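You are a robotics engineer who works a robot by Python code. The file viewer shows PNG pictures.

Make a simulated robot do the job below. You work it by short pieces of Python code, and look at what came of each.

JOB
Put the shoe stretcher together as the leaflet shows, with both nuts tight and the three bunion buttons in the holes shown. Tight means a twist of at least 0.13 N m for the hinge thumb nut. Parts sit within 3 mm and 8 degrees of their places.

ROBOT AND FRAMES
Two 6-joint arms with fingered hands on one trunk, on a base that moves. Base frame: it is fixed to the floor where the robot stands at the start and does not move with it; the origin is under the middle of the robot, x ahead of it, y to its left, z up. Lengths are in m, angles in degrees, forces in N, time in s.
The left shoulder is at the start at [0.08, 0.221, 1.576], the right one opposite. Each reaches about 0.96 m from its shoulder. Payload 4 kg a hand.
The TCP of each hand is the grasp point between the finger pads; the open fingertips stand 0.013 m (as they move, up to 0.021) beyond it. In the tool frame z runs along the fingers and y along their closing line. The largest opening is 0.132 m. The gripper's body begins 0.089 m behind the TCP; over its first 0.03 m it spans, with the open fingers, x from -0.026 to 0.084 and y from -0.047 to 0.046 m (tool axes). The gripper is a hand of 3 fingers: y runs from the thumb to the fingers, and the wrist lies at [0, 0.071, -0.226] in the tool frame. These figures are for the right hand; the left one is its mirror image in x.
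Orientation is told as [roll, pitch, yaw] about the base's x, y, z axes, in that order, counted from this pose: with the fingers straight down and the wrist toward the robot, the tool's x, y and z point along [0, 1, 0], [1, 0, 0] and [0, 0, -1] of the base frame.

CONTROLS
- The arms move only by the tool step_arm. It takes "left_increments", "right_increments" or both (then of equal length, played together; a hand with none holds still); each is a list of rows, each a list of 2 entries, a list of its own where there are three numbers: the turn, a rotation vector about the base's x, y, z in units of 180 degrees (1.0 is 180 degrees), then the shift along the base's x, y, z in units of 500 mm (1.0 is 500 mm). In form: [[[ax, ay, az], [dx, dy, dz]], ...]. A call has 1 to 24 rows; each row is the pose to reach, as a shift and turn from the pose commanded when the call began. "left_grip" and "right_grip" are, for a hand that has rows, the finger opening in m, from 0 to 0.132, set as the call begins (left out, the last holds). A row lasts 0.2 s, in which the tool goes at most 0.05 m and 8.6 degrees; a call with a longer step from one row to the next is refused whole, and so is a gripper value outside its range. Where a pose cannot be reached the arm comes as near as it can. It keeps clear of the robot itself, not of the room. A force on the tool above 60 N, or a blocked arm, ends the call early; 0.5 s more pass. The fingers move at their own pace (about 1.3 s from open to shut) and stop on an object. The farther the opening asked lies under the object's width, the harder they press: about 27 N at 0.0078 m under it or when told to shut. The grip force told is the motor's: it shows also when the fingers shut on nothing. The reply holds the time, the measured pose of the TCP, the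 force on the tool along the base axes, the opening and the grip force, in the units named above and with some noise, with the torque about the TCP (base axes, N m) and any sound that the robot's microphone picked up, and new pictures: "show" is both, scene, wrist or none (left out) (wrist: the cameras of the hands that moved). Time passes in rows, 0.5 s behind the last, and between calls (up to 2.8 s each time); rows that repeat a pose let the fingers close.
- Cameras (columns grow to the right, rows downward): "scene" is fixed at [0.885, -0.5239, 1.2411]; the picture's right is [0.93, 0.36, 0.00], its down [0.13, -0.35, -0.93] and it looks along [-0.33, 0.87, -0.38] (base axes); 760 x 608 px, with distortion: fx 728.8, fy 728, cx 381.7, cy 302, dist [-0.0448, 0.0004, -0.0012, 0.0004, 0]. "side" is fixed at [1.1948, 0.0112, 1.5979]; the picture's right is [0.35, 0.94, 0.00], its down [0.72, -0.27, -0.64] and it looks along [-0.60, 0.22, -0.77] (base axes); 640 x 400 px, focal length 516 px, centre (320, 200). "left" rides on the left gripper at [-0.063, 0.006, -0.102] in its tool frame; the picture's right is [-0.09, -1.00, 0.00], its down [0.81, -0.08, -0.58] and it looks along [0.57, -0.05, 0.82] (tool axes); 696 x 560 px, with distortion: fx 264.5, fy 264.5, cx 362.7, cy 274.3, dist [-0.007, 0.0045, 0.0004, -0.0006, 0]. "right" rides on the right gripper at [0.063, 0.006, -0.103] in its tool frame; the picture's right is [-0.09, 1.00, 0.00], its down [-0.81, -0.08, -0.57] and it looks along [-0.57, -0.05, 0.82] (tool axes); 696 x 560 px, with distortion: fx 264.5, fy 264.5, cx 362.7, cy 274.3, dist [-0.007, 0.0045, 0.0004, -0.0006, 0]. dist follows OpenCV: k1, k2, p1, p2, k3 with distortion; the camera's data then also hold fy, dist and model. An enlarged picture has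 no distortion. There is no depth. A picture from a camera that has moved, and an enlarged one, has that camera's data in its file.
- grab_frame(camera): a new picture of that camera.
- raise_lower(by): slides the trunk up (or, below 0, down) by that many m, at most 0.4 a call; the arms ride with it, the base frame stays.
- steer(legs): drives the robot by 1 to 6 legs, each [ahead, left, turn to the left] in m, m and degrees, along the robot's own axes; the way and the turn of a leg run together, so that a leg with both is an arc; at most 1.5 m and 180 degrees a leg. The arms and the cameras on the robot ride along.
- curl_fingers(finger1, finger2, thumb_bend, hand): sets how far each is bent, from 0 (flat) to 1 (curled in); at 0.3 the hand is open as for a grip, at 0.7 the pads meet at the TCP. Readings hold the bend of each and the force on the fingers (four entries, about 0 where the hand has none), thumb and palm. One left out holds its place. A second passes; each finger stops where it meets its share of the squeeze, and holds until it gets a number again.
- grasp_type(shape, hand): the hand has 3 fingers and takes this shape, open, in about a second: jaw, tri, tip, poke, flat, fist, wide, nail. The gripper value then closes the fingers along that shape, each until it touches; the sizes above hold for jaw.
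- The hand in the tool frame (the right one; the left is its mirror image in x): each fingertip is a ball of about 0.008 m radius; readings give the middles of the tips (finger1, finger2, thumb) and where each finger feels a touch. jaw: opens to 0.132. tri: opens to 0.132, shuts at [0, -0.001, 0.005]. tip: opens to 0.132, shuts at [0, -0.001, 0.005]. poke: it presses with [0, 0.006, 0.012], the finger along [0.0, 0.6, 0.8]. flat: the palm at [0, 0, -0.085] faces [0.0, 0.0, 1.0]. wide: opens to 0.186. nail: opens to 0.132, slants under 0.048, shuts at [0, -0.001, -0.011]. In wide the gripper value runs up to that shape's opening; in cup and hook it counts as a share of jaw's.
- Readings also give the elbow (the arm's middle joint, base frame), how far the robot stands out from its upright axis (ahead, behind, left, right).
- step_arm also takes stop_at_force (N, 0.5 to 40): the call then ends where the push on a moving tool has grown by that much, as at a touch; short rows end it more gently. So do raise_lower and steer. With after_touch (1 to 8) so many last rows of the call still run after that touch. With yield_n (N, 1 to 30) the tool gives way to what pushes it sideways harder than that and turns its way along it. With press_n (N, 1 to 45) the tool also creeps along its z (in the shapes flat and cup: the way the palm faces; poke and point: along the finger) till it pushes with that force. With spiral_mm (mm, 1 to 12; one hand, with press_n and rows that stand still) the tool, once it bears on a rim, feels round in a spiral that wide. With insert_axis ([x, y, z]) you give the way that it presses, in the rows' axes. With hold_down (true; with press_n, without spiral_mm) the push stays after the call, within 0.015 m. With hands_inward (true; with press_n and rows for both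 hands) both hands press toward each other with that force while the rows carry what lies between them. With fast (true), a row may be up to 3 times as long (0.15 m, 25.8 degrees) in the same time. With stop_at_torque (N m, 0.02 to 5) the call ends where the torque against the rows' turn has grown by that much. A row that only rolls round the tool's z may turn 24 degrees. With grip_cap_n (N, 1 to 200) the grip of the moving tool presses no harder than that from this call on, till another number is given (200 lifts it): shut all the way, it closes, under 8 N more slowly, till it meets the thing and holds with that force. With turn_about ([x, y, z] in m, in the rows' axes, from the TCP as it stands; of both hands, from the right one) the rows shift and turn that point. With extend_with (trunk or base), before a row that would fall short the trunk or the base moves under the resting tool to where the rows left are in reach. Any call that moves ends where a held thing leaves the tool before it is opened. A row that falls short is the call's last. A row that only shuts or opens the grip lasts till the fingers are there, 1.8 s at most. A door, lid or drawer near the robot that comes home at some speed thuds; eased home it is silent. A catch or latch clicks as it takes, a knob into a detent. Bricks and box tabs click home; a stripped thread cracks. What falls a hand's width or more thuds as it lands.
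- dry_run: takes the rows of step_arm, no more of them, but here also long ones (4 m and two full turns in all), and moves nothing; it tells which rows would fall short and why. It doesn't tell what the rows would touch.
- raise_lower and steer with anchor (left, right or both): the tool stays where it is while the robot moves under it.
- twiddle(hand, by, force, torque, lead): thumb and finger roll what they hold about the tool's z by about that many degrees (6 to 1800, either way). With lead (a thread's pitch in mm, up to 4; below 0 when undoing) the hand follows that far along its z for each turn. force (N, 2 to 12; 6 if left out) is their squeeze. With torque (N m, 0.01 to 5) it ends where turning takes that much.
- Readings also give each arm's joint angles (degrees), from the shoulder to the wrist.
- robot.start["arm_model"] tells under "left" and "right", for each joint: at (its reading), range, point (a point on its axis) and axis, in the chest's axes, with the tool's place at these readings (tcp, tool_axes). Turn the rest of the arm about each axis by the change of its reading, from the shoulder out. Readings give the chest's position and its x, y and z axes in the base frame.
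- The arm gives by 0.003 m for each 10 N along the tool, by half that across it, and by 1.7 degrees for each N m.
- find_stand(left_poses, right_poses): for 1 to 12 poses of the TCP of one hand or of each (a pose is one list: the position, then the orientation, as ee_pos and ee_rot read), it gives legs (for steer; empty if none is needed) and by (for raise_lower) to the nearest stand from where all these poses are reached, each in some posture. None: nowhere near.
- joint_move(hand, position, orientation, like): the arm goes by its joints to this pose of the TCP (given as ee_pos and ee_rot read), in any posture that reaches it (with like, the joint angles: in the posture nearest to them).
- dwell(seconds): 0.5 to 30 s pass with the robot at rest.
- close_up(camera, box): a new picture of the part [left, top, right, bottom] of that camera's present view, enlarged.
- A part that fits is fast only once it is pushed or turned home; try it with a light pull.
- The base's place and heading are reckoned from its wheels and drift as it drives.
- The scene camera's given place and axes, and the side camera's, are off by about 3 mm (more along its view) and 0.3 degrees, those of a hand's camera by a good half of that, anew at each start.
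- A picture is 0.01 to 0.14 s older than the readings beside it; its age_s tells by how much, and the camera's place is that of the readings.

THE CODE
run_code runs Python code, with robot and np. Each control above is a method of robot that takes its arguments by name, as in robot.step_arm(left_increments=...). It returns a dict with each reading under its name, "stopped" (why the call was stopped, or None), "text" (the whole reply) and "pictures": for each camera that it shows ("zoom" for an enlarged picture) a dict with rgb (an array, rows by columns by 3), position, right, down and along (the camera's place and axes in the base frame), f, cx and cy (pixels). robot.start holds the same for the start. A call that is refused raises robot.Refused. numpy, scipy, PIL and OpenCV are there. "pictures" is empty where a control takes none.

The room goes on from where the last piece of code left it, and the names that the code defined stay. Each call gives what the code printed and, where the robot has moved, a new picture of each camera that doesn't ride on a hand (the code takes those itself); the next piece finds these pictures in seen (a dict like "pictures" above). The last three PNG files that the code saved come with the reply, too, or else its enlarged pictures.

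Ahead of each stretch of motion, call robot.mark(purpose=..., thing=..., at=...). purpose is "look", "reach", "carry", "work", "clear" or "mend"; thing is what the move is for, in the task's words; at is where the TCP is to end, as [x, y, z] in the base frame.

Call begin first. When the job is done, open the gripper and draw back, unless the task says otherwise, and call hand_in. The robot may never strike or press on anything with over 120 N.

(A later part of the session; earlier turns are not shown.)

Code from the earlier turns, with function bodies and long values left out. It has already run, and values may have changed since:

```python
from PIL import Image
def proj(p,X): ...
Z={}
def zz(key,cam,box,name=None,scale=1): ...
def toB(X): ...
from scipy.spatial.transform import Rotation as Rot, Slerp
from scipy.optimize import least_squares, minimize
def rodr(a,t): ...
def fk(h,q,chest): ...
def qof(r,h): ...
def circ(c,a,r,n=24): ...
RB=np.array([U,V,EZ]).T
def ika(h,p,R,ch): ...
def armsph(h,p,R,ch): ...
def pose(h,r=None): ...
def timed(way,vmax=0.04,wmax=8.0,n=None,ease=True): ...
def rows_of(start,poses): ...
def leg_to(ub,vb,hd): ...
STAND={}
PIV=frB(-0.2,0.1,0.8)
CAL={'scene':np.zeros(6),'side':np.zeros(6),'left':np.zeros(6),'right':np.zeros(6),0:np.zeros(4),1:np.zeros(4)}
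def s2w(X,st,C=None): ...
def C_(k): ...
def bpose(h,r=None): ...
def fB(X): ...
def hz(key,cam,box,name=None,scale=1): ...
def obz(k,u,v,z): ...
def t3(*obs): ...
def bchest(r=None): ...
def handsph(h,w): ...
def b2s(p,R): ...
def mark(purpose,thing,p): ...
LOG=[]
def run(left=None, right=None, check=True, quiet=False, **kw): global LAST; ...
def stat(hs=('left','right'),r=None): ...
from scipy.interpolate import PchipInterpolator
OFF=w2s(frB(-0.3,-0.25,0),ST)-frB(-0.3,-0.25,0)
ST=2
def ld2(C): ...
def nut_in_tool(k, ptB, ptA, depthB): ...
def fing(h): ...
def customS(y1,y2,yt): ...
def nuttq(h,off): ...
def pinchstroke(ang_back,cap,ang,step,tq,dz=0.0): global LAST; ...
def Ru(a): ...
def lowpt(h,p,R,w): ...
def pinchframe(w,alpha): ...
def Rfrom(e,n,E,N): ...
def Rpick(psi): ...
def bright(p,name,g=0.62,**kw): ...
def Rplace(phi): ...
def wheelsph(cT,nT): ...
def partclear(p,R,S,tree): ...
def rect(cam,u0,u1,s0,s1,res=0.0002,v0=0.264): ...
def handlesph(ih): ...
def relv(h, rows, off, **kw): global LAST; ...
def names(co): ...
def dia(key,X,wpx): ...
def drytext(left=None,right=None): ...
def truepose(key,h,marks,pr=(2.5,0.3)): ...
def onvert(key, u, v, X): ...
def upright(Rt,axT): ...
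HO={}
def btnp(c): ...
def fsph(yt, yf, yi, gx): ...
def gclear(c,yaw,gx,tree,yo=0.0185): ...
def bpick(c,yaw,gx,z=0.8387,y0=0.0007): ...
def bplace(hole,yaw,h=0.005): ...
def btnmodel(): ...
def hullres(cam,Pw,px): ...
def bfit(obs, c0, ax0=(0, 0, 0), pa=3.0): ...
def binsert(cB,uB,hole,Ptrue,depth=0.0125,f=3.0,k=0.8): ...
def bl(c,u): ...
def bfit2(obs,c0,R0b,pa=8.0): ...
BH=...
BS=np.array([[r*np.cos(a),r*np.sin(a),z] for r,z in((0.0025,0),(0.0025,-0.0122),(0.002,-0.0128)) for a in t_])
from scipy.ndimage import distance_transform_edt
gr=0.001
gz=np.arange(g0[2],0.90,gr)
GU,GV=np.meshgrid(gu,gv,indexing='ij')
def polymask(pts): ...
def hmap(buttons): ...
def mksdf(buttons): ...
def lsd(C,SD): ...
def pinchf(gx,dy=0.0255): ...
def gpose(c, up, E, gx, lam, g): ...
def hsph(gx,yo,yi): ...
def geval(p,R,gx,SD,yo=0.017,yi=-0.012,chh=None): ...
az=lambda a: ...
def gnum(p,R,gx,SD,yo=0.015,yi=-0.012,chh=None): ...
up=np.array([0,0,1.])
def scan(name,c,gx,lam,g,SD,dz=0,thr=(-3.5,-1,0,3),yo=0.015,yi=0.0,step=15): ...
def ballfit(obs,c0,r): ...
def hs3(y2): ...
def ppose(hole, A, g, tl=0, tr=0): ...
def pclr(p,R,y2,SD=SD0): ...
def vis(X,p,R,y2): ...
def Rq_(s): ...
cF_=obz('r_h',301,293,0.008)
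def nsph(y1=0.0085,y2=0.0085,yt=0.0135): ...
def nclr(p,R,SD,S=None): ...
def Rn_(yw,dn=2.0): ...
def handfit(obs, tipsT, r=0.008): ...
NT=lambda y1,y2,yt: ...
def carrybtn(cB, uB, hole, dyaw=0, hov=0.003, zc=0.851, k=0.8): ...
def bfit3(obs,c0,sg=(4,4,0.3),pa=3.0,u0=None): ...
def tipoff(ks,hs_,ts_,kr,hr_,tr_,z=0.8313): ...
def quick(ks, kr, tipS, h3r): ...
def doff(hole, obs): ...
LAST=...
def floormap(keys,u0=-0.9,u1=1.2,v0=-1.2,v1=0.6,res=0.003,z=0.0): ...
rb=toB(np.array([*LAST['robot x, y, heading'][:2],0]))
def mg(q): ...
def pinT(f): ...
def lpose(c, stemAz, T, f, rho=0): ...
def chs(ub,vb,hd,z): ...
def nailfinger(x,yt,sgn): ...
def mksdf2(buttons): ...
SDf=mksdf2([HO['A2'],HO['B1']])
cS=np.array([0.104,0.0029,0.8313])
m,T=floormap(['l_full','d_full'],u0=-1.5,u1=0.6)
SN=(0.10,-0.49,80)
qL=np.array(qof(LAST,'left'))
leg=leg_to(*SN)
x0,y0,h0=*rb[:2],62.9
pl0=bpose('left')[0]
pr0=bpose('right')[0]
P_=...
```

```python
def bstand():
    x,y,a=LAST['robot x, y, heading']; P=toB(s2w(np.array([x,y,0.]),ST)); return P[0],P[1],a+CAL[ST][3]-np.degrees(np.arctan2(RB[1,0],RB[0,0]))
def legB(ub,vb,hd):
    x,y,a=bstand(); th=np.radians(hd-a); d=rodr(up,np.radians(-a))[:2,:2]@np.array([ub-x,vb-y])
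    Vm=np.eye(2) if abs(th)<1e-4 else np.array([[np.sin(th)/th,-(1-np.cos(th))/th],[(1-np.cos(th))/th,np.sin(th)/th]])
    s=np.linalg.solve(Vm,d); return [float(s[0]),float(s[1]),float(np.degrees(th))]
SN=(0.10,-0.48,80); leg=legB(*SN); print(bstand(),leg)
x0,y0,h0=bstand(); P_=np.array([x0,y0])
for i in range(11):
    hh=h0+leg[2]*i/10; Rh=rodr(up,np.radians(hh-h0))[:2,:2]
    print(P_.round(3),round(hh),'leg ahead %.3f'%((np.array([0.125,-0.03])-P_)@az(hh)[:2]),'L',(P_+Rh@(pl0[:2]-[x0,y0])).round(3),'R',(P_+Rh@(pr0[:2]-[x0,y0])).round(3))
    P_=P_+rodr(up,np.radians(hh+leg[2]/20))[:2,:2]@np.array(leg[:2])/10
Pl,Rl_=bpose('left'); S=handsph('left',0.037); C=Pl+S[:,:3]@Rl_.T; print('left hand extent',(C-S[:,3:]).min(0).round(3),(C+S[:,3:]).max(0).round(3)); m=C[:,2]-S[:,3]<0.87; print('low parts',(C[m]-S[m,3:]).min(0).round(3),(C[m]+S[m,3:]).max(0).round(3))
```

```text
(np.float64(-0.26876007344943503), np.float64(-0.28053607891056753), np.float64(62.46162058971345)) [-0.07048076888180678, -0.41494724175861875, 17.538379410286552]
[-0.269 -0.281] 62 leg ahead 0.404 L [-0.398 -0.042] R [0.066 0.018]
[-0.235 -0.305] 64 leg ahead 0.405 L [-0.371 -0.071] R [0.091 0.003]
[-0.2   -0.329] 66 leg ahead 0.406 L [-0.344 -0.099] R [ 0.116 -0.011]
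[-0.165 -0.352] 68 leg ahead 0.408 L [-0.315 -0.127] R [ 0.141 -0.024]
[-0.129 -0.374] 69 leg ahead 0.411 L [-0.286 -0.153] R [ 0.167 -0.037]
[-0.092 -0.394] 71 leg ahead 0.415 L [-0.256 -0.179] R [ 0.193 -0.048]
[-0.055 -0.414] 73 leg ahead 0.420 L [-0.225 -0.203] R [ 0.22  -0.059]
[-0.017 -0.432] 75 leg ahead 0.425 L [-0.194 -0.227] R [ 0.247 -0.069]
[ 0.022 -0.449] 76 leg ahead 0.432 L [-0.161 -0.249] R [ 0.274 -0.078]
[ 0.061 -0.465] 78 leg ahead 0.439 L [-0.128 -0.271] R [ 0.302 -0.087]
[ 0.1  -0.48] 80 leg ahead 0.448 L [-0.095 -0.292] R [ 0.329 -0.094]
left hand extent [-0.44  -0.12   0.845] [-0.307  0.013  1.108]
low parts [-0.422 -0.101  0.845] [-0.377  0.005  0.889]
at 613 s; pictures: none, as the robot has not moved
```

```python
mark('mend','fallen bunion button',cF_+[0,0,0.0])
LAST=robot.steer(legs=[leg]); LOG.append(LAST); CAL[3]=CAL[2].copy(); ST=3; stat(); ch=bchest(); print(bstand())
hz('r_f1','right',[0,0,696,560]); bright(Z['r_f1'],'a.png')
c=C_('r_f1'); q=proj(c,fB(cF_)); print(q)
p=zz('s_f1','scene',[375,435,485,523]); bright(p,'b.png')
```

```text
t 616.2 stopped: None
  left [-0.1053 -0.2844  0.8635] yaw 110.3 lean [ 0.051 -0.164] F [0.8 0.3 0.7] M [-0.06 -0.02 -0.02] w 0.0371 g 0.0 q [  10.  -42.  114.   11. -100.   20.]
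  right [ 0.321  -0.0905  0.8846] yaw 169.3 lean [-0.037  0.009] F [0.7 0.6 0.8] M [-0.02 -0.01  0.02] w 0.0178 g 0.0 q [ -22.   -2.   88.  -39. -102.  -71.]
(np.float64(0.08356455767940454), np.float64(-0.46997101312262657), np.float64(79.36162058971345))
[363.6941 146.7616]
at 616 s; pictures: scene, side, a.png, b.png
```

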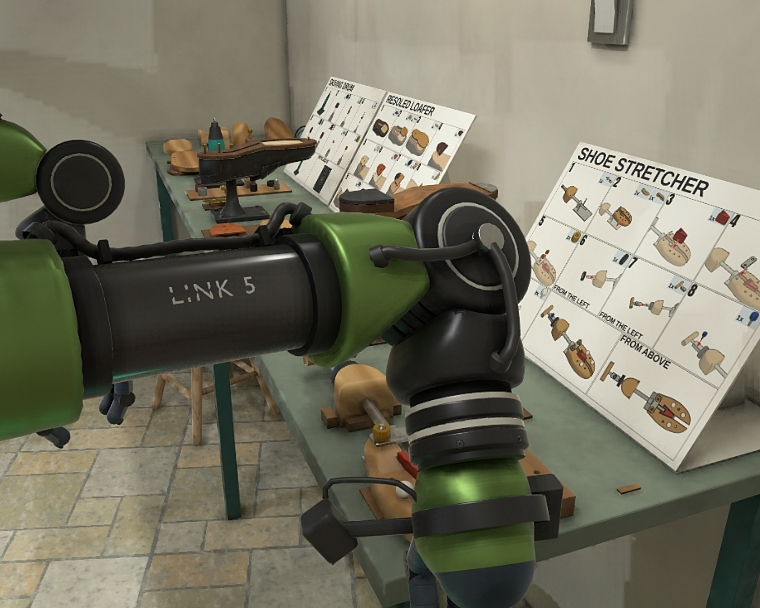

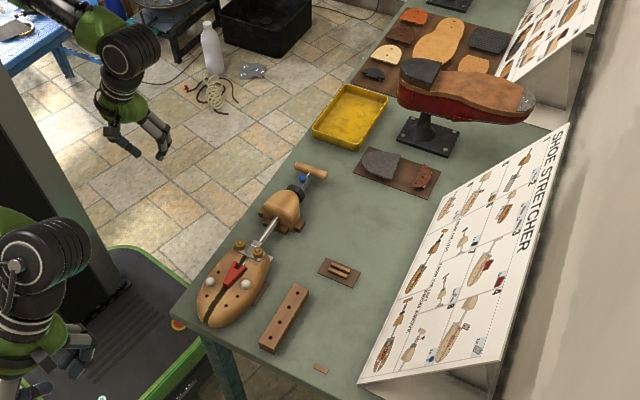

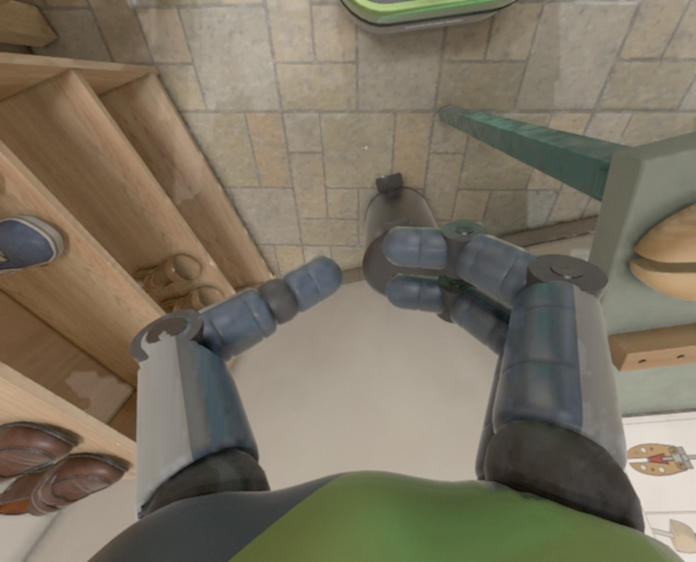

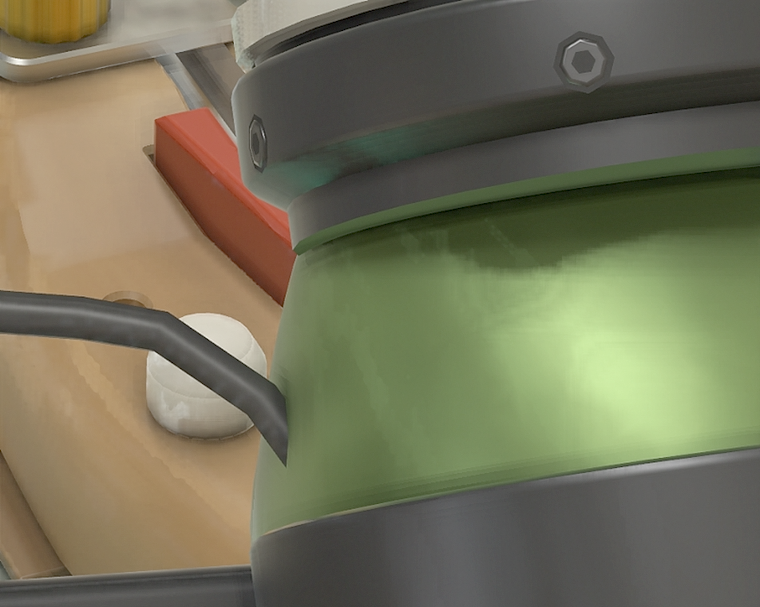

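```python
hz('r_f2','right',[343,129,389,166]); bright(Z['r_f2'],'a.png')
hz('r_f3','right',[596,300,696,400]); bright(Z['r_f3'],'b.png')
p=zz('d_f2','side',[100,105,190,170]); bright(p,'c.png')
print('pedal',obz('r_f1',389,175,0.02).round(3),'leg foot',obz('r_f1',443,112,0).round(3),'base corner',obz('r_f1',365,25,0.1).round(3))
```

```text
pedal [0.316 0.106 0.02 ] leg foot [ 0.11  -0.031  0.   ] base corner [ 0.292 -0.281  0.1  ]
at 616 s; pictures: a.png, b.png, c.png
```

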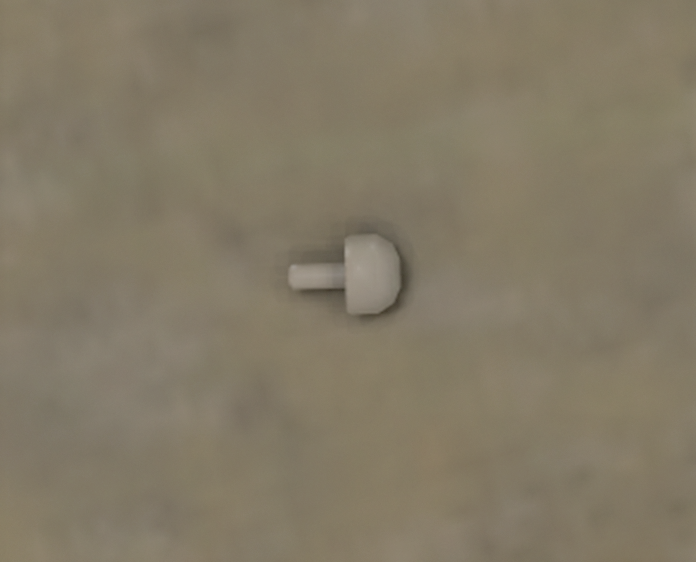

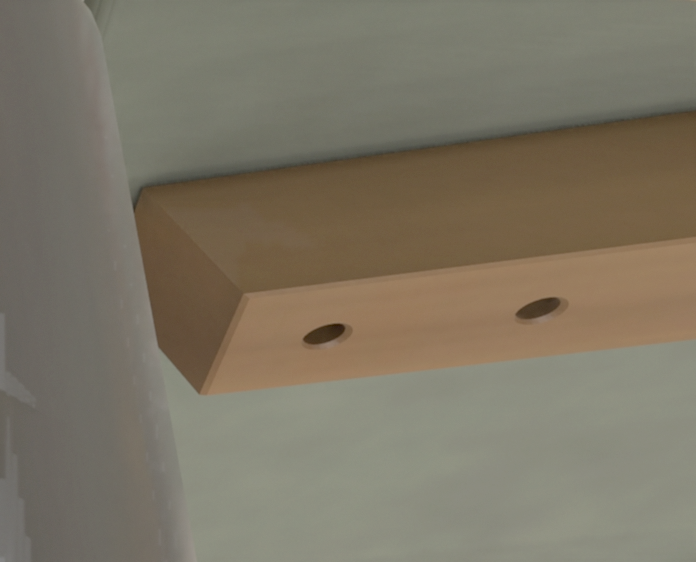

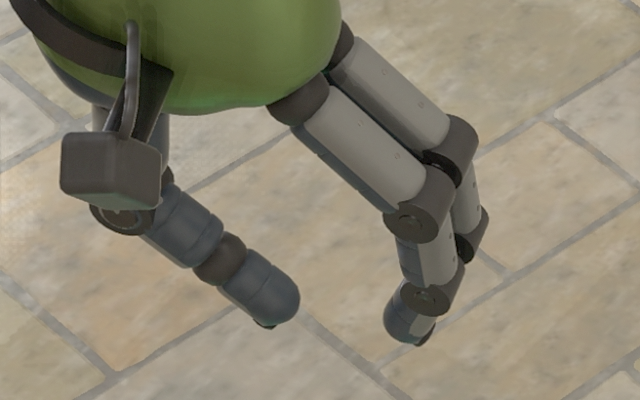

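```python
RH3=[obz('d_b7',520,361,0.8243),obz('d_b7',565,287,0.8243),obz('d_b7',608,215,0.8243)]; print(np.round(RH3,4))
hA=RH3[0]+(RH3[0]-RH3[1])
def resC(x):
    CAL[3]=CAL[2]+np.array([x[0],x[1],0,x[2]]); r=[]
    for X,px in((hA,(326,336)),(RH3[0],(541,310))): r+=list((obz('r_f3',*px,0.8243)-X)[:2]*1e3/1.5)
    P,R=bpose('left'); T_=P+np.array(LAST['left_fingertips'])@R.T
    for X,px in((T_[2],(273,297)),(T_[0],(410,318))): r+=list((obz('d_f2',*px,X[2])-X)[:2]*1e3/2)
    return np.r_[r,x[:2]/20,x[2]/1.0]
print(resC(np.zeros(3)).round(1)); s=least_squares(resC,np.zeros(3)); print(s.x.round(2),resC(s.x).round(1)); ch=bchest(); print(bstand())
bF=obz('r_f2',345,275,0.008); tF=obz('r_f2',289,277,0.008); dF=obz('r_f2',402,273,0.008); sa=np.degrees(np.arctan2(*(tF-dF)[1::-1])); print('base',bF.round(4),'len',np.linalg.norm(tF-dF).round(4),'stem az',round(sa,1))
cF_=bF-az(sa)*0.004; pf,Rf_=lpose(cF_,sa,0,1); print(pf.round(4),np.degrees(np.arctan2(Rf_[1,1],Rf_[0,1])).round(1))
for z in(0.76,0.78,0.8): print(z,ika('right',pf,Rf_,(np.r_[ch[0][:2],z],ch[1])).round())
print(LAST['trunk travel left (down, up)'],ch[0])
```

```text
[[0.0884 0.1144 0.8243]
 [0.0586 0.1146 0.8243]
 [0.0285 0.1145 0.8243]]
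[-3.7  4.2 -4.1  4.1  3.1 -2.3  2.7 -2.5  0.   0.   0. ]
[ 0.07 -8.04 -0.08] [ 0.3  0.3 -0.1  0.2  0.4  0.5 -0.1  0.2  0.  -0.4 -0.1]
(np.float64(0.08876826514572478), np.float64(-0.4757284776456537), np.float64(79.28595908725153))
base [ 0.3817 -0.006   0.008 ] len 0.0255 stem az -14.1
[ 0.3732 -0.0012 -0.0013] -129.7
0.76 [ -10.    8.   59.  -38.  -40. -117.]
0.78 [ -10.   10.   52.  -42.  -37. -112.]
0.8 [ -10.   13.   43.  -48.  -33. -105.]
[-0.796, 0.044] [ 0.0881 -0.4766  1.5443]
at 616 s; pictures: none, as the robot has not moved
```

```python
DZ=0.765; qT=np.array([78,-20,108,10,-92,20.]); qL=np.array(qof(LAST,'left')); Pl,Rl_=bpose('left')
p0_,R0l,_,_=fk('left',qL,ch); n=12; ss=np.cumsum([0.45,0.8]+[1]*8+[0.8,0.45]); ss/=ss[-1]; PtL=[]
for s_ in ss:
    p_,R_,pts,_=fk('left',qL+(qT-qL)*s_,ch); PtL.append((p_+(Pl-p0_),R_@R0l.T@Rl_))
S=handsph('left',0.037); C=PtL[-1][0]+S[:,:3]@PtL[-1][1].T; print('left hand',(C-S[:,3:]).min(0).round(3),(C+S[:,3:]).max(0).round(3),'elbow',pts[2].round(3),'wrist',pts[4].round(3))
print('max v on the way',max((p_+S[:,:3]@R_.T+S[:,3:])[:,1].max() for p_,R_ in PtL).round(3))
Rf2=Rn_(230.3,1.0); pre=np.r_[pf[:2],DZ+0.065]; PtR=timed([bpose('right'),(pre,Rf2)],0.03,8,n=12)
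A_,q=armsph('right',pre,Rf2,ch); print(q.round(),'arm min u',(A_[:,0]-A_[:,3]).min().round(3),A_[-1].round(3))
print(drytext(left=PtL,right=PtR))
```

```text
left hand [-0.443 -0.293  0.875] [-0.287 -0.153  1.135] elbow [-0.027 -0.397  1.179] wrist [-0.341 -0.266  1.129]
max v on the way -0.125
[ -10.    4.   72.  -34.  -48. -124.] arm min u 0.252 [ 0.322 -0.382  1.173  0.07 ]
left hand would fall short: row 2, 3, 4, 5, 6, 7, 8, 9, 10, 11, 12 (row 2: the arm would meet the robot's body; short by 0.019 m and 5.0 degrees; another postur
at 616 s; pictures: scene, side
```

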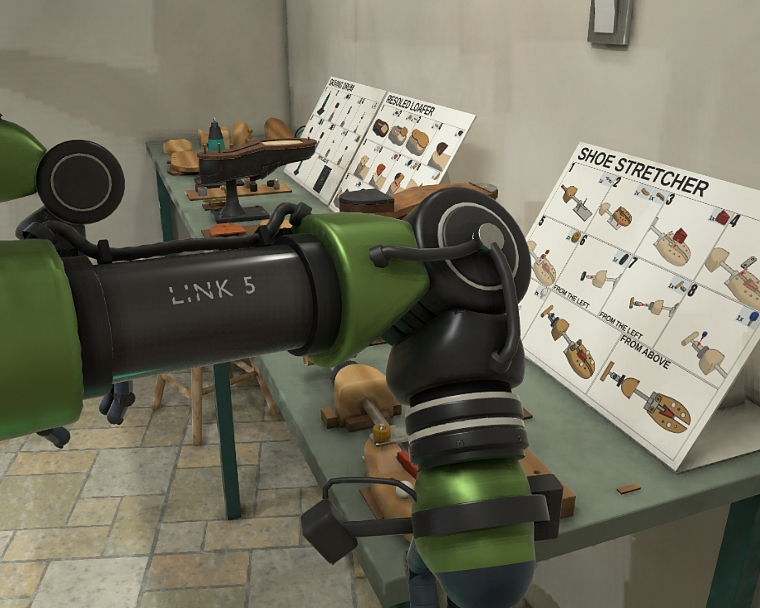

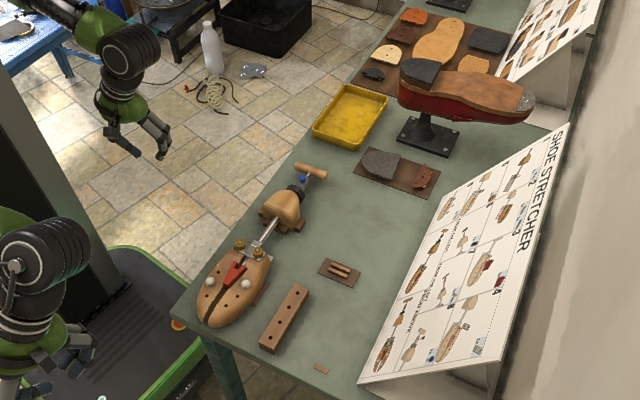

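```python
for qT in([82,-2,92,10,-88,20.],[85,3,88,10,-85,20.]):
    qT=np.array(qT); PtL=[]; n=14; ss=np.cumsum([0.45,0.8]+[1]*(n-4)+[0.8,0.45]); ss/=ss[-1]
    for s_ in ss:
        w=np.array([s_**1.35,1-(1-s_)**2.0,s_,s_,s_,s_]); p_,R_,pts,_=fk('left',qL+(qT-qL)*w,ch); PtL.append((p_+(Pl-p0_),R_@R0l.T@Rl_))
    C=PtL[-1][0]+S[:,:3]@PtL[-1][1].T; print('left hand',(C-S[:,3:]).min(0).round(3),(C+S[:,3:]).max(0).round(3),'elbow',pts[2].round(3),'wrist',pts[4].round(3))
    print([(round((p_+S[:,:3]@R_.T+S[:,3:])[:,1].max(),2),round((p_+S[:,:3]@R_.T-S[:,3:])[:,2].min(),2)) for p_,R_ in PtL])
    PtL=timed([(Pl,Rl_)]+PtL,0.045,8.0); PtR=timed([bpose('right'),(pre,Rf2)],0.03,8,n=len(PtL)); tx=drytext(left=PtL,right=PtR); print(len(PtL),tx)
    if tx=='OK': break
```

```text
left hand [-0.583 -0.27   0.883] [-0.419 -0.128  1.136] elbow [-0.136 -0.354  1.168] wrist [-0.46  -0.244  1.13 ]
[(np.float64(-0.21), np.float64(0.84)), (np.float64(-0.16), np.float64(0.84)), (np.float64(-0.1), np.float64(0.85)), (np.float64(-0.06), np.float64(0.86)), (np.float64(-0.02), np.float64(0.87)), (np.float64(0.0), np.float64(0.88)), (np.float64(0.02), np.float64(0.89)), (np.float64(0.02), np.float64(0.89)), (np.float64(0.01), np.float64(0.9)), (np.float64(-0.01), np.float64(0.9)), (np.float64(-0.03), np.float64(0.9)), (np.float64(-0.07), np.float64(0.89)), (np.float64(-0.11), np.float64(0.89)), (np.float64(-0.13), np.float64(0.88))]
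18 left hand would fall short: row 3, 4, 5, 6, 7, 8, 9, 10, 11, 12, 13, 14, 15, 16, 17, 18 (row 3: the arm would meet the robot's body; short by 0.007 m and 1.0 de
left hand [-0.634 -0.279  0.898] [-0.465 -0.137  1.146] elbow [-0.168 -0.346  1.172] wrist [-0.498 -0.253  1.14 ]
[(np.float64(-0.2), np.float64(0.84)), (np.float64(-0.15), np.float64(0.84)), (np.float64(-0.09), np.float64(0.85)), (np.float64(-0.04), np.float64(0.86)), (np.float64(0.0), np.float64(0.87)), (np.float64(0.03), np.float64(0.89)), (np.float64(0.04), np.float64(0.9)), (np.float64(0.04), np.float64(0.91)), (np.float64(0.03), np.float64(0.91)), (np.float64(0.01), np.float64(0.92)), (np.float64(-0.02), np.float64(0.92)), (np.float64(-0.07), np.float64(0.91)), (np.float64(-0.11), np.float64(0.9)), (np.float64(-0.14), np.float64(0.9))]
20 left hand would fall short: row 4, 5, 6, 7, 8, 9, 10, 11, 12, 13, 14, 15, 16, 17, 18, 19, 20 (row 4: the arm would meet the robot's body; short by 0.042 m and 4
at 616 s; pictures: scene, side
```

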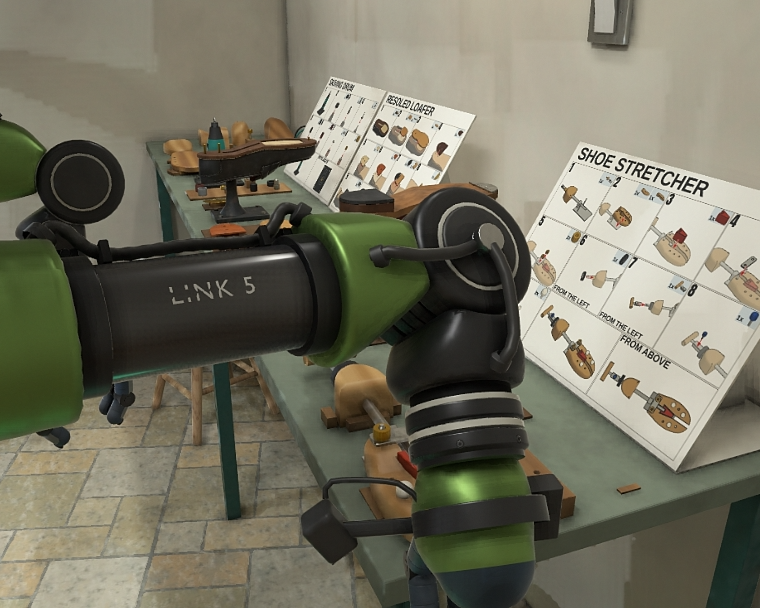

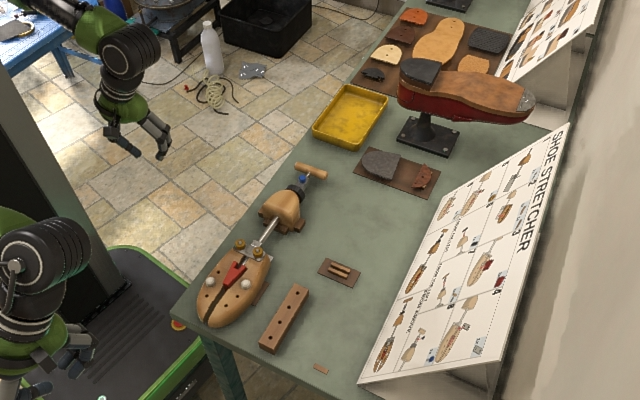

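```python
def lq(q): p_,R_,pts,_=fk('left',np.array(q,float),ch); return (p_+(Pl-p0_),R_@R0l.T@Rl_)
def dryL(qs):
    Ps=[lq(q) for q in qs]; tx=robot.dry_run(left_increments=rows_of(pose('left'),[b2s(*x) for x in Ps]))['text']; return 'OK' if 'fall short' not in tx else tx.split('\n')[0][:130]
for j2 in(-30,-20,-10,0):
    qs=[[10,qL[1]+(j2-qL[1])*s_,114,10,-100,20] for s_ in(0.25,0.5,0.75,1)]+[[j1,j2,114,10,-100,20] for j1 in range(15,91,5)]
    print(j2,dryL(qs))
```

```text
-30 left hand would fall short: row 6, 7, 8, 9, 10, 11, 12, 13, 14, 15, 16, 17, 18, 19, 20 (row 6: the arm would meet the robot's body
-20 OK
-10 OK
0 OK
at 616 s; pictures: scene, side
```

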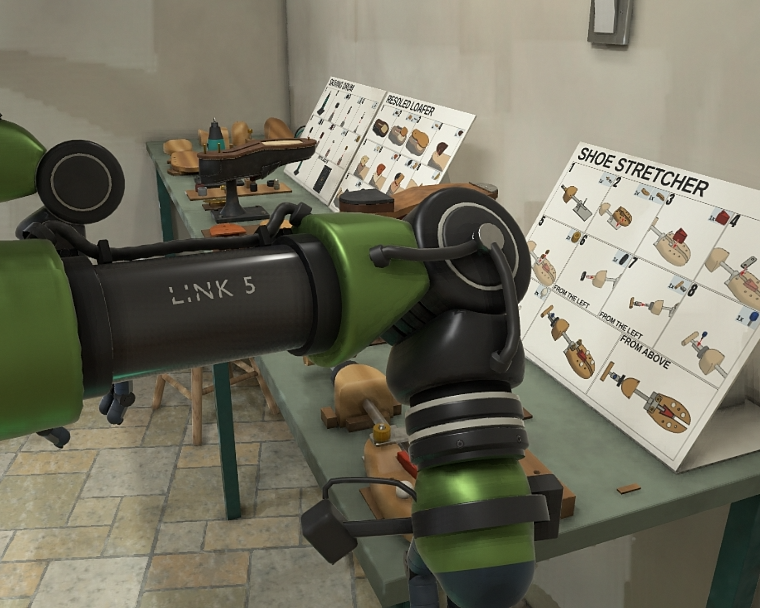

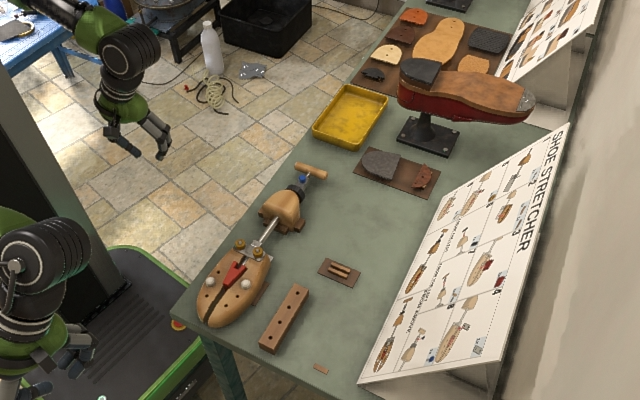

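```python
cq=np.array([qL,[10,-27,114,10,-100,20],[13,-19,114,10,-100,20],[28,-16,113,10,-99,20],[55,-15,112,10,-97,20],[80,-15,111,10,-95,20]],float)
tt=np.r_[0,np.cumsum(np.linalg.norm(np.diff(cq,axis=0),axis=1))]; fq=PchipInterpolator(tt,cq); wayL=[lq(fq(t_)) for t_ in np.linspace(0,tt[-1],30)]; wayL[0]=(Pl,Rl_)
PtL=timed(wayL,0.045,8.0); PtR=timed([bpose('right'),(pre,Rf2)],0.03,8,n=len(PtL))
print([(round(float((p_+S[:,:3]@R_.T+S[:,3:])[:,1].max()),2),round(float((p_+S[:,:3]@R_.T-S[:,3:])[:,2].min()),2)) for p_,R_ in PtL]); tx=drytext(left=PtL,right=PtR); print(len(PtL),tx,PtL[-1][0].round(3))
if tx=='OK':
    mark('mend','fallen bunion button',pf)
    run(left=PtL,right=PtR,right_grip=0.021); ch=bchest(); print(LAST['stands out'],LAST['left_elbow'],LAST['right_elbow'])
    hz('r_f4','right',[0,0,696,560]); bright(Z['r_f4'],'a.png')
```

```text
[(-0.22, 0.85), (-0.18, 0.85), (-0.15, 0.86), (-0.11, 0.87), (-0.07, 0.88), (-0.03, 0.9), (0.0, 0.91), (0.02, 0.92), (0.03, 0.93), (0.02, 0.93), (0.0, 0.93), (-0.02, 0.93), (-0.04, 0.93), (-0.06, 0.93), (-0.08, 0.92), (-0.11, 0.92), (-0.13, 0.92), (-0.15, 0.92)]
18 OK [-0.459 -0.216  0.95 ]
t 620.9 stopped: None
  left [-0.4555 -0.2168  0.9501] yaw -173.9 lean [ 0.602 -0.148] F [ 0.2 -0.3  0.1] M [0.02 0.01 0.  ] w 0.0371 g 0.0 q [ 80. -15. 111.  10. -95.  20.]
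  right [ 0.3753 -0.0033  0.83  ] yaw -129.9 lean [-0.01 -0.01] F [0.1 0.1 0.1] M [ 0.02 -0.01  0.01] w 0.021 g 0.0 q [ -10.    3.   74.  -34.  -48. -124.]
[0.59, 0.29, 0.625, 0.303] [0.3538, -0.1346, 1.172] [0.6091, -0.4115, 1.1714]
at 621 s; pictures: scene, side, a.png
```

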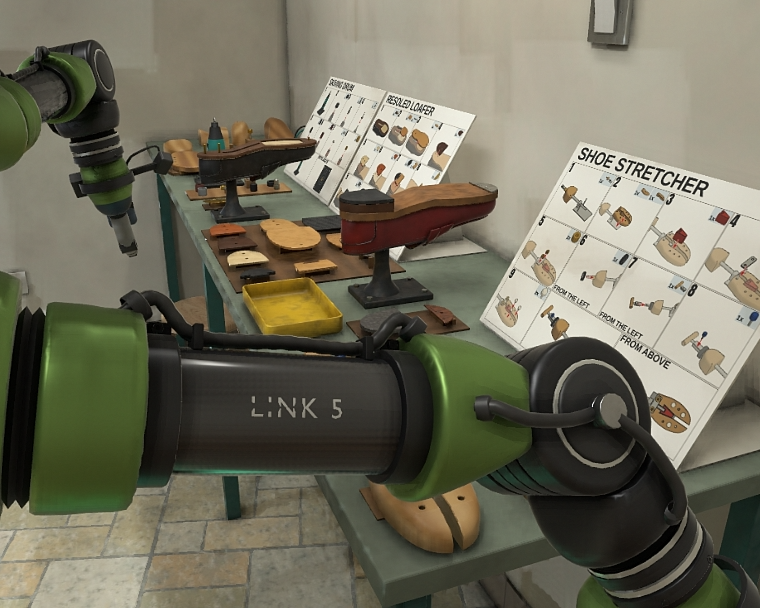

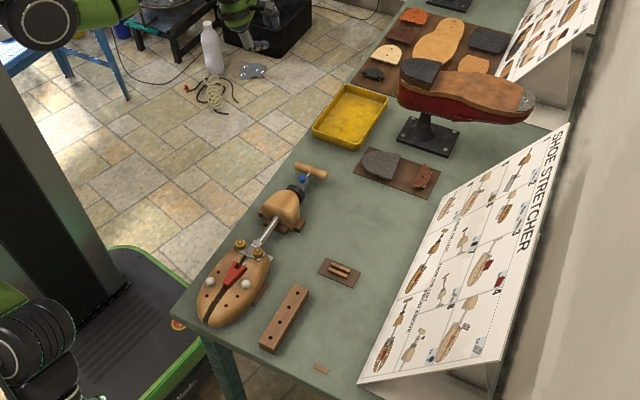

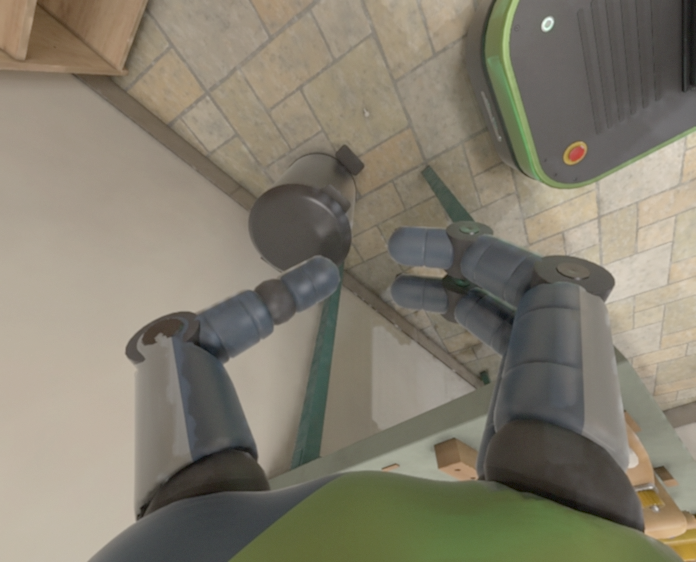

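```python
Z['s_now']=seen['scene']; Z['d_now']=seen['side']
print('stool feet',[obz('s_now',*q,0).round(2).tolist() for q in((197,445),(160,405),(275,422))],'bench leg',obz('s_now',233,518,0).round(2))
print('bin foot',[obz('r_f4',*q,0.0).round(3).tolist() for q in((325,153),(355,185),(290,165))],'pedal',[obz('r_f4',*q,0.02).round(3).tolist() for q in((345,145),(364,167))])
print('e-stop',t3(('r_f4',575,153),('d_now',178,325)))
print('button',obz('r_f4',366,112,0.008).round(3))
Pl,Rl_=bpose('left'); C=Pl+S[:,:3]@Rl_.T; print('left hand',(C-S[:,3:]).min(0).round(3),(C+S[:,3:]).max(0).round(3))
print('base rim',[obz('r_f4',*q,0.25).round(3).tolist() for q in((483,60),(520,160),(570,187),(690,135))])
```

```text
stool feet [[-1.38, -0.06, 0.0], [-1.67, -0.14, 0.0], [-1.43, 0.19, 0.0]] bench leg [-1.   -0.03  0.  ]
bin foot [[0.395, 0.169, 0.0], [0.254, 0.174, 0.0], [0.454, 0.281, 0.0]] pedal [[0.366, 0.102, 0.02], [0.277, 0.107, 0.02]]
e-stop (array([ 0.0037, -0.2918,  0.2817]), [2.1, 2.1])
button [ 0.381 -0.006  0.008]
left hand [-0.493 -0.287  0.921] [-0.331 -0.145  1.176]
base rim [[0.288, -0.244, 0.25], [0.059, -0.208, 0.25], [-0.091, -0.266, 0.25], [-0.161, -0.502, 0.25]]
at 621 s; pictures: none, as the robot has not moved
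```

```python
LAST=robot.raise_lower(by=-0.37); LOG.append(LAST); stat()
if LAST['stopped'] is None:
    LAST=robot.raise_lower(by=-0.37); LOG.append(LAST); stat()
ch=bchest(); print(ch[0])
hz('r_f5','right',[0,0,696,560]); bright(Z['r_f5'],'a.png')
q=proj(C_('r_f5'),fB(cF_)); print(q); hz('r_f6','right',[int(q[0])-40,int(q[1])-32,int(q[0])+40,int(q[1])+32]); bright(Z['r_f6'],'b.png')
```

```text
t 626.1 stopped: None
  left [-0.4551 -0.2165  0.5793] yaw -173.9 lean [ 0.602 -0.148] F [ 0.3 -0.4  0. ] M [-0.01  0.04  0.01] w 0.0371 g 0.1 q [ 80. -15. 111.  10. -95.  20.]
  right [ 0.3733 -0.0031  0.4619] yaw -129.9 lean [-0.011 -0.011] F [-0.7  0.6  0.2] M [ 0.01  0.   -0.02] w 0.021 g 0.1 q [ -10.    3.   74.  -34.  -48. -124.]
t 631.0 stopped: None
  left [-0.4554 -0.2175  0.2097] yaw -173.9 lean [ 0.602 -0.148] F [-0.1  0.1 -1.1] M [0.02 0.02 0.01] w 0.0371 g 0.1 q [ 80. -15. 111.  10. -95.  20.]
  right [ 0.3746 -0.0047  0.092 ] yaw -129.9 lean [-0.011 -0.011] F [-0.2  0.3  0. ] M [-0.02  0.01  0.01] w 0.021 g 0.2 q [ -10.    3.   74.  -34.  -48. -124.]
[ 0.0914 -0.4778  0.807 ]
[365.5504 194.7711]
at 631 s; pictures: scene, side, a.png, b.png
```

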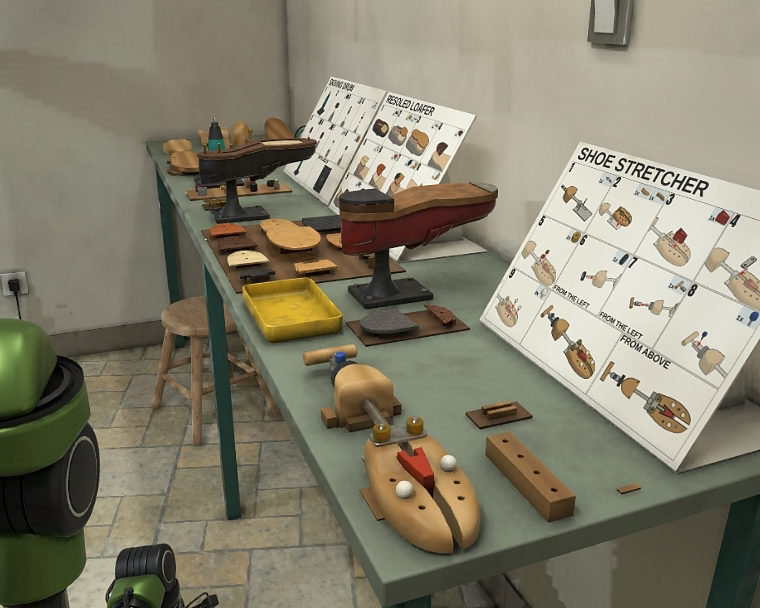

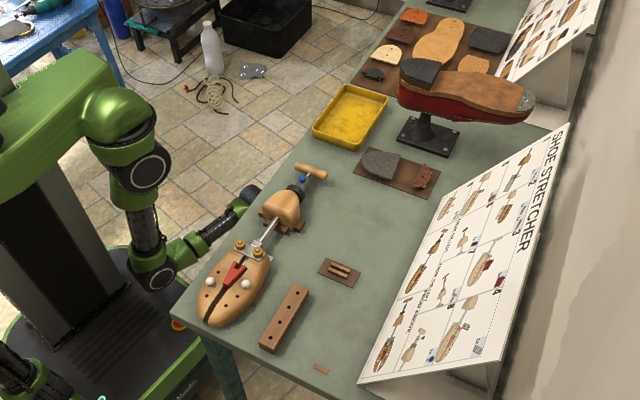

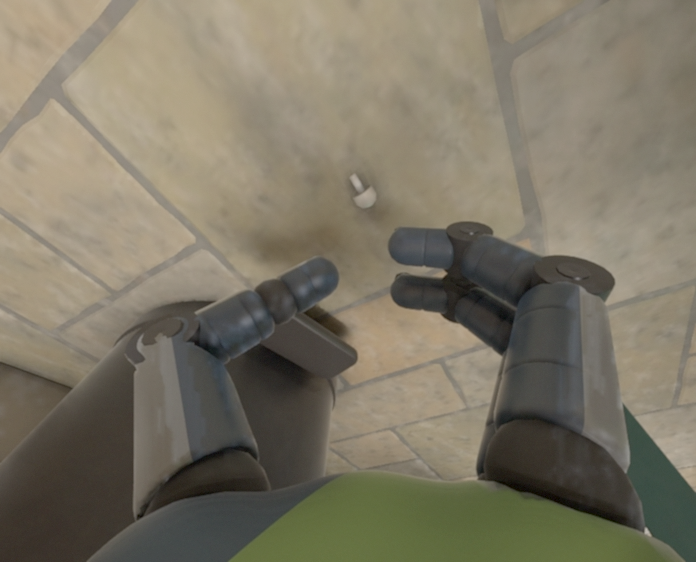

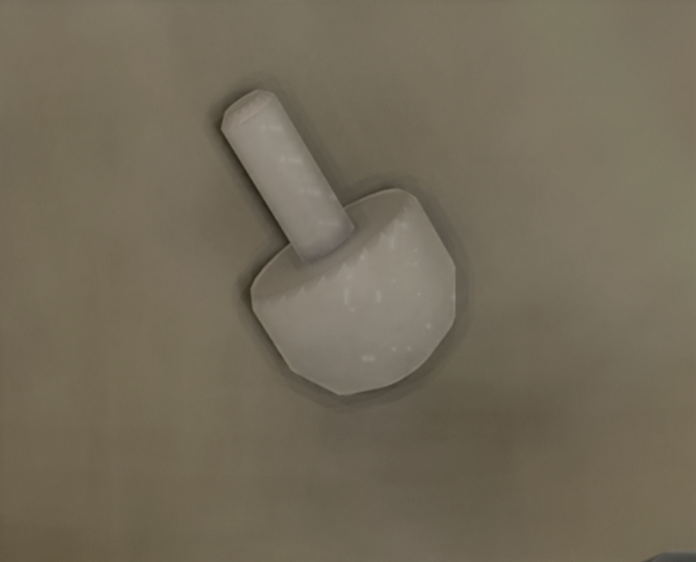

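```python
print(robot.start['pictures'].keys())
def axesof(p): return Rot.from_matrix(np.array([p['right'],p['down'],p['along']]).T).as_matrix()
print(np.degrees(Rot.from_matrix(axesof(Z['r_f5']).T@axesof(Z['r_f6'])).as_rotvec()).round(2),[Z['r_f6'][k] for k in('f','cx','cy')],[Z['r_f5'][k] for k in('f','cx','cy')])
r_=robot.close_up(camera='right',box=[300,200,420,320]); print([k for k in r_ if 'right' in k][:4])
P0,R0t=pose('right',robot.start); c0=robot.start['pictures']['right']; MT=(R0t.T@(np.array(c0['position'])-P0),R0t.T@axesof(c0)); print(MT[0].round(4),MT[1].T.round(3))
```

```text
dict_keys(['scene', 'right', 'left', 'side'])
[0. 0. 0.] [2295.9, 327.7, 979.0] [264.9, 361.4, 275.5]
[]
[ 0.0633  0.0064 -0.1027] [[-0.092  0.996 -0.002]
 [-0.816 -0.077 -0.573]
 [-0.571 -0.051  0.82 ]]
at 631 s; pictures: 1108_zoom.png
```

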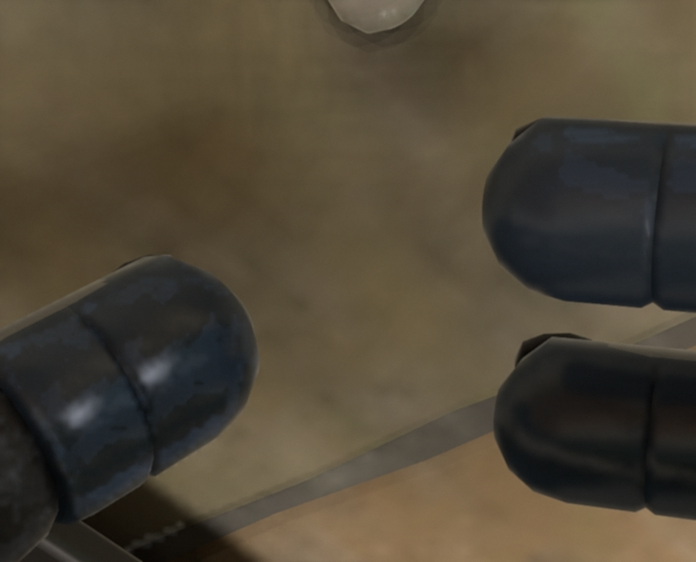

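```python
TC=np.zeros(3)
def tcam(k,tc=None):
    c=CAL['right']; q=dict(Z[k]); Rc=MT[1]; pos=MT[0]+Rc@(c[:3]+(TC if tc is None else tc))*1e-3; Rc=Rc@Rot.from_rotvec(c[3:],degrees=True).as_matrix()
    q.update(position=pos,right=Rc[:,0],down=Rc[:,1],along=Rc[:,2]); return q
def tray(k,u,v,tc=None):
    c=tcam(k,tc); d=c['right']*(u-c['cx'])/c['f']+c['down']*(v-c['cy'])/c['f']+c['along']; return c['position'],d/np.linalg.norm(d)
Z['r_f7']=r_['pictures']['zoom']; STAND['r_f7']=3; print(LAST['right_fingertips'])
T_=NT(0.0187,0.0187,0.0195); c=tcam('r_f7')
bright(c,'a.png',g=0.5,lines=[circ(x,x-c['position'],0.0083) for x in T_])
c=tcam('r_b3'); T_=NT(0.0113,0.0118,0.011); cb=np.array([0,0.0020,-0.0018])
bright(c,'b.png',lines=[circ(x,x-c['position'],0.0083) for x in T_]+[circ(cb-[0,0,a],[0,0,1],r) for a,r in((0.0003,0.008),(0.007,0.008),(0.0102,0.0065))])
```

```text
[[0.0118, 0.0181, -0.0106], [-0.0115, 0.0189, -0.011], [0.0002, -0.0199, -0.0125]]
at 631 s; pictures: a.png, b.png
```

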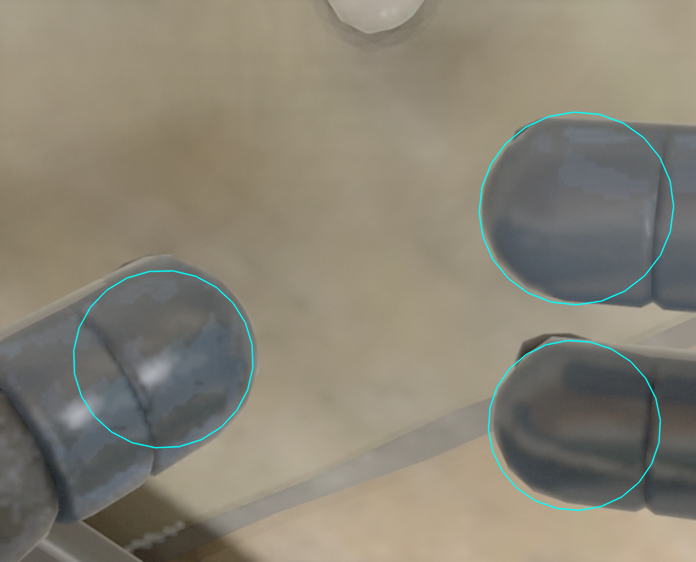

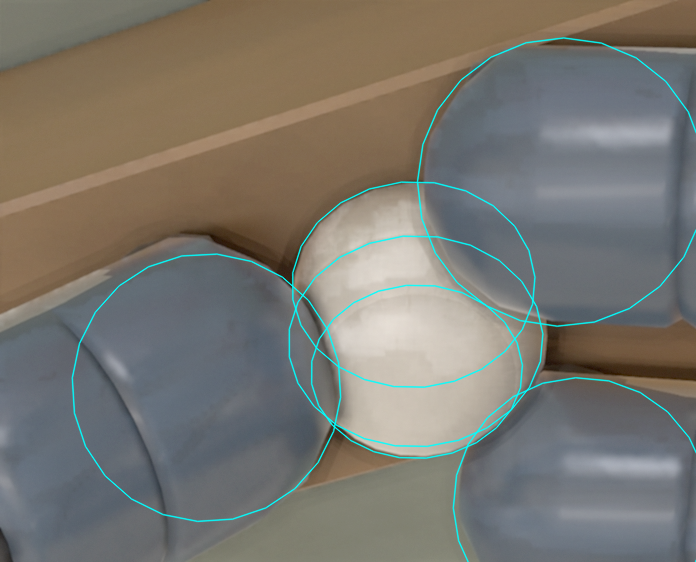

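```python
def tfit(k,head,stem,c0,hd0,sg=(5,5,0.5),sa=(20,2),pit0=0):
    # button in the tool frame; hd: heading of the stem from tool x toward y; pit: stem toward +z
    c=tcam(k)
    def un(x):
        h,p_=np.radians(hd0+x[3]),np.radians(pit0+x[4]); sd=np.array([np.cos(h)*np.cos(p_),np.sin(h)*np.cos(p_),np.sin(p_)]); a=np.cross([0,0,1.],sd); a/=np.linalg.norm(a)
        return c0+x[:3]*1e-3,np.array([a,np.cross(-sd,a),-sd]).T
    def res(x):
        cc,Rr=un(x); r=[]
        for M_,px in((BH*[0.978,0.978,1],head),(BS,stem)):
            if px: r+=list(np.array(hullres(c,cc+M_@Rr.T,px))/1.5)
        return np.r_[r,x[:3]/np.array(sg),x[3:]/np.array(sa)]
    def jac(x): return np.array([(res(x+e*0.1)-res(x-e*0.1))/0.2 for e in np.eye(5)]).T
    s=least_squares(res,np.zeros(5),jac=jac); cc,Rr=un(s.x); J=jac(s.x)
    print('base mm',(cc*1e3).round(2),'heading %.1f pitch %.1f'%(hd0+s.x[3],pit0+s.x[4]),'sd',np.sqrt(np.diag(np.linalg.inv(J.T@J))).round(2),'res',np.abs(s.fun[:-5]).max().round(1)); return cc,-Rr[:,2]
def tshow(k,cc,sd,name,tips=None):
    c=tcam(k); L=[circ(cc-sd*a,sd,r) for a,r in((0.0003,0.008),(0.007,0.008),(0.0102,0.0065),(-0.0128,0.0022))]
    if tips is not None: L+=[circ(x,x-c['position'],0.0083) for x in tips]
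    bright(c,name,g=0.55,lines=L)
P,R=bpose('right'); c0=R.T@(np.r_[bF[:2],0.008]-P); print(c0)
cc,sd=tfit('r_f6',[(251,290),(262,268),(285,247),(350,205),(390,188),(412,195),(435,230),(455,265),(455,315),(425,362),(385,386),(340,394),(295,372),(270,338)],[(222,125),(235,103),(258,89),(275,97),(310,158),(340,208),(245,167),(285,235)],c0,-25,sg=(5,5,0.3),sa=(20,1))
tshow('r_f6',cc,sd,'a.png'); c_p,st_=pinT(1); print('pinch',c_p,'heading',np.degrees(np.arctan2(st_[1],st_[0])))
print('floor by fit',(P+R@cc)[2].round(4))
```

```text
[ 0.0062 -0.0023  0.0841]
base mm [ 6.4  -0.59 84.01] heading -26.3 pitch 1.1 sd [0.09 0.04 0.26 0.33 0.62] res 1.8
pinch [ 0.006   0.     -0.0093] heading -25.641005824305285
floor by fit 0.008
at 631 s; pictures: a.png
```

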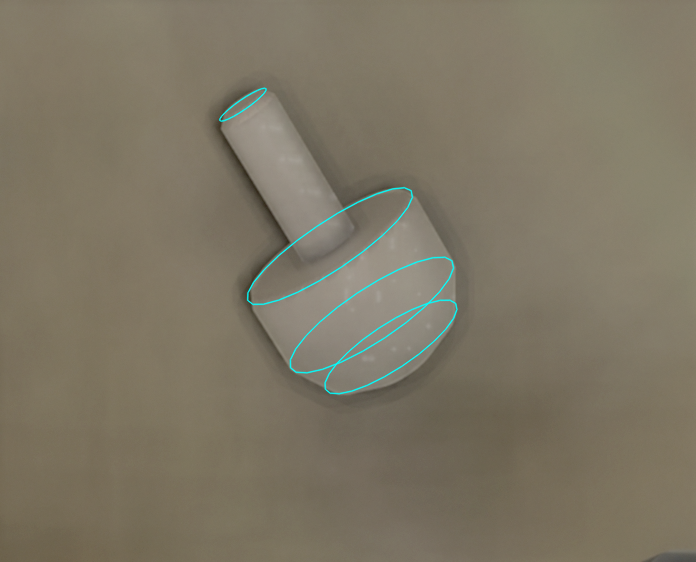

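```python
P,R=bpose('right'); mid=P+R@(cc-sd*0.0043); Rf2=Rn_(238.4,1.0); tg=mid-Rf2@np.array([0.006,0.0003,0]); tg[2]=0.018
Pt=timed([(P,R),(tg+[0,0,0.02],Rf2),(tg,Rf2)],0.02,6); print(len(Pt),drytext(right=Pt+[(tg-[0,0,0.02],Rf2)]))
run(right=Pt); fing('right')
hz('r_g1','right',[320,195,410,275]); bright(Z['r_g1'],'a.png',g=0.55)
```

```text
6 OK
t 633.4 stopped: None
  right [ 0.3723 -0.0011  0.0165] yaw -121.7 lean [-0.006 -0.013] F [ 0.7  0.9 -0.8] M [-0.01 -0.01  0.05] w 0.021 g 0.1 q [  -9.    9.   53.  -40.  -31. -121.]
['right_finger forces: [0.2, 0.1, 0.0, 0.0, 0.0, 0.0]', 'right_fingertips: [[0.0118, 0.0181, -0.0106], [-0.0115, 0.0189, -0.011], [0.0002, -0.0199, -0.0125]]']
at 633 s; pictures: scene, side, a.png
```

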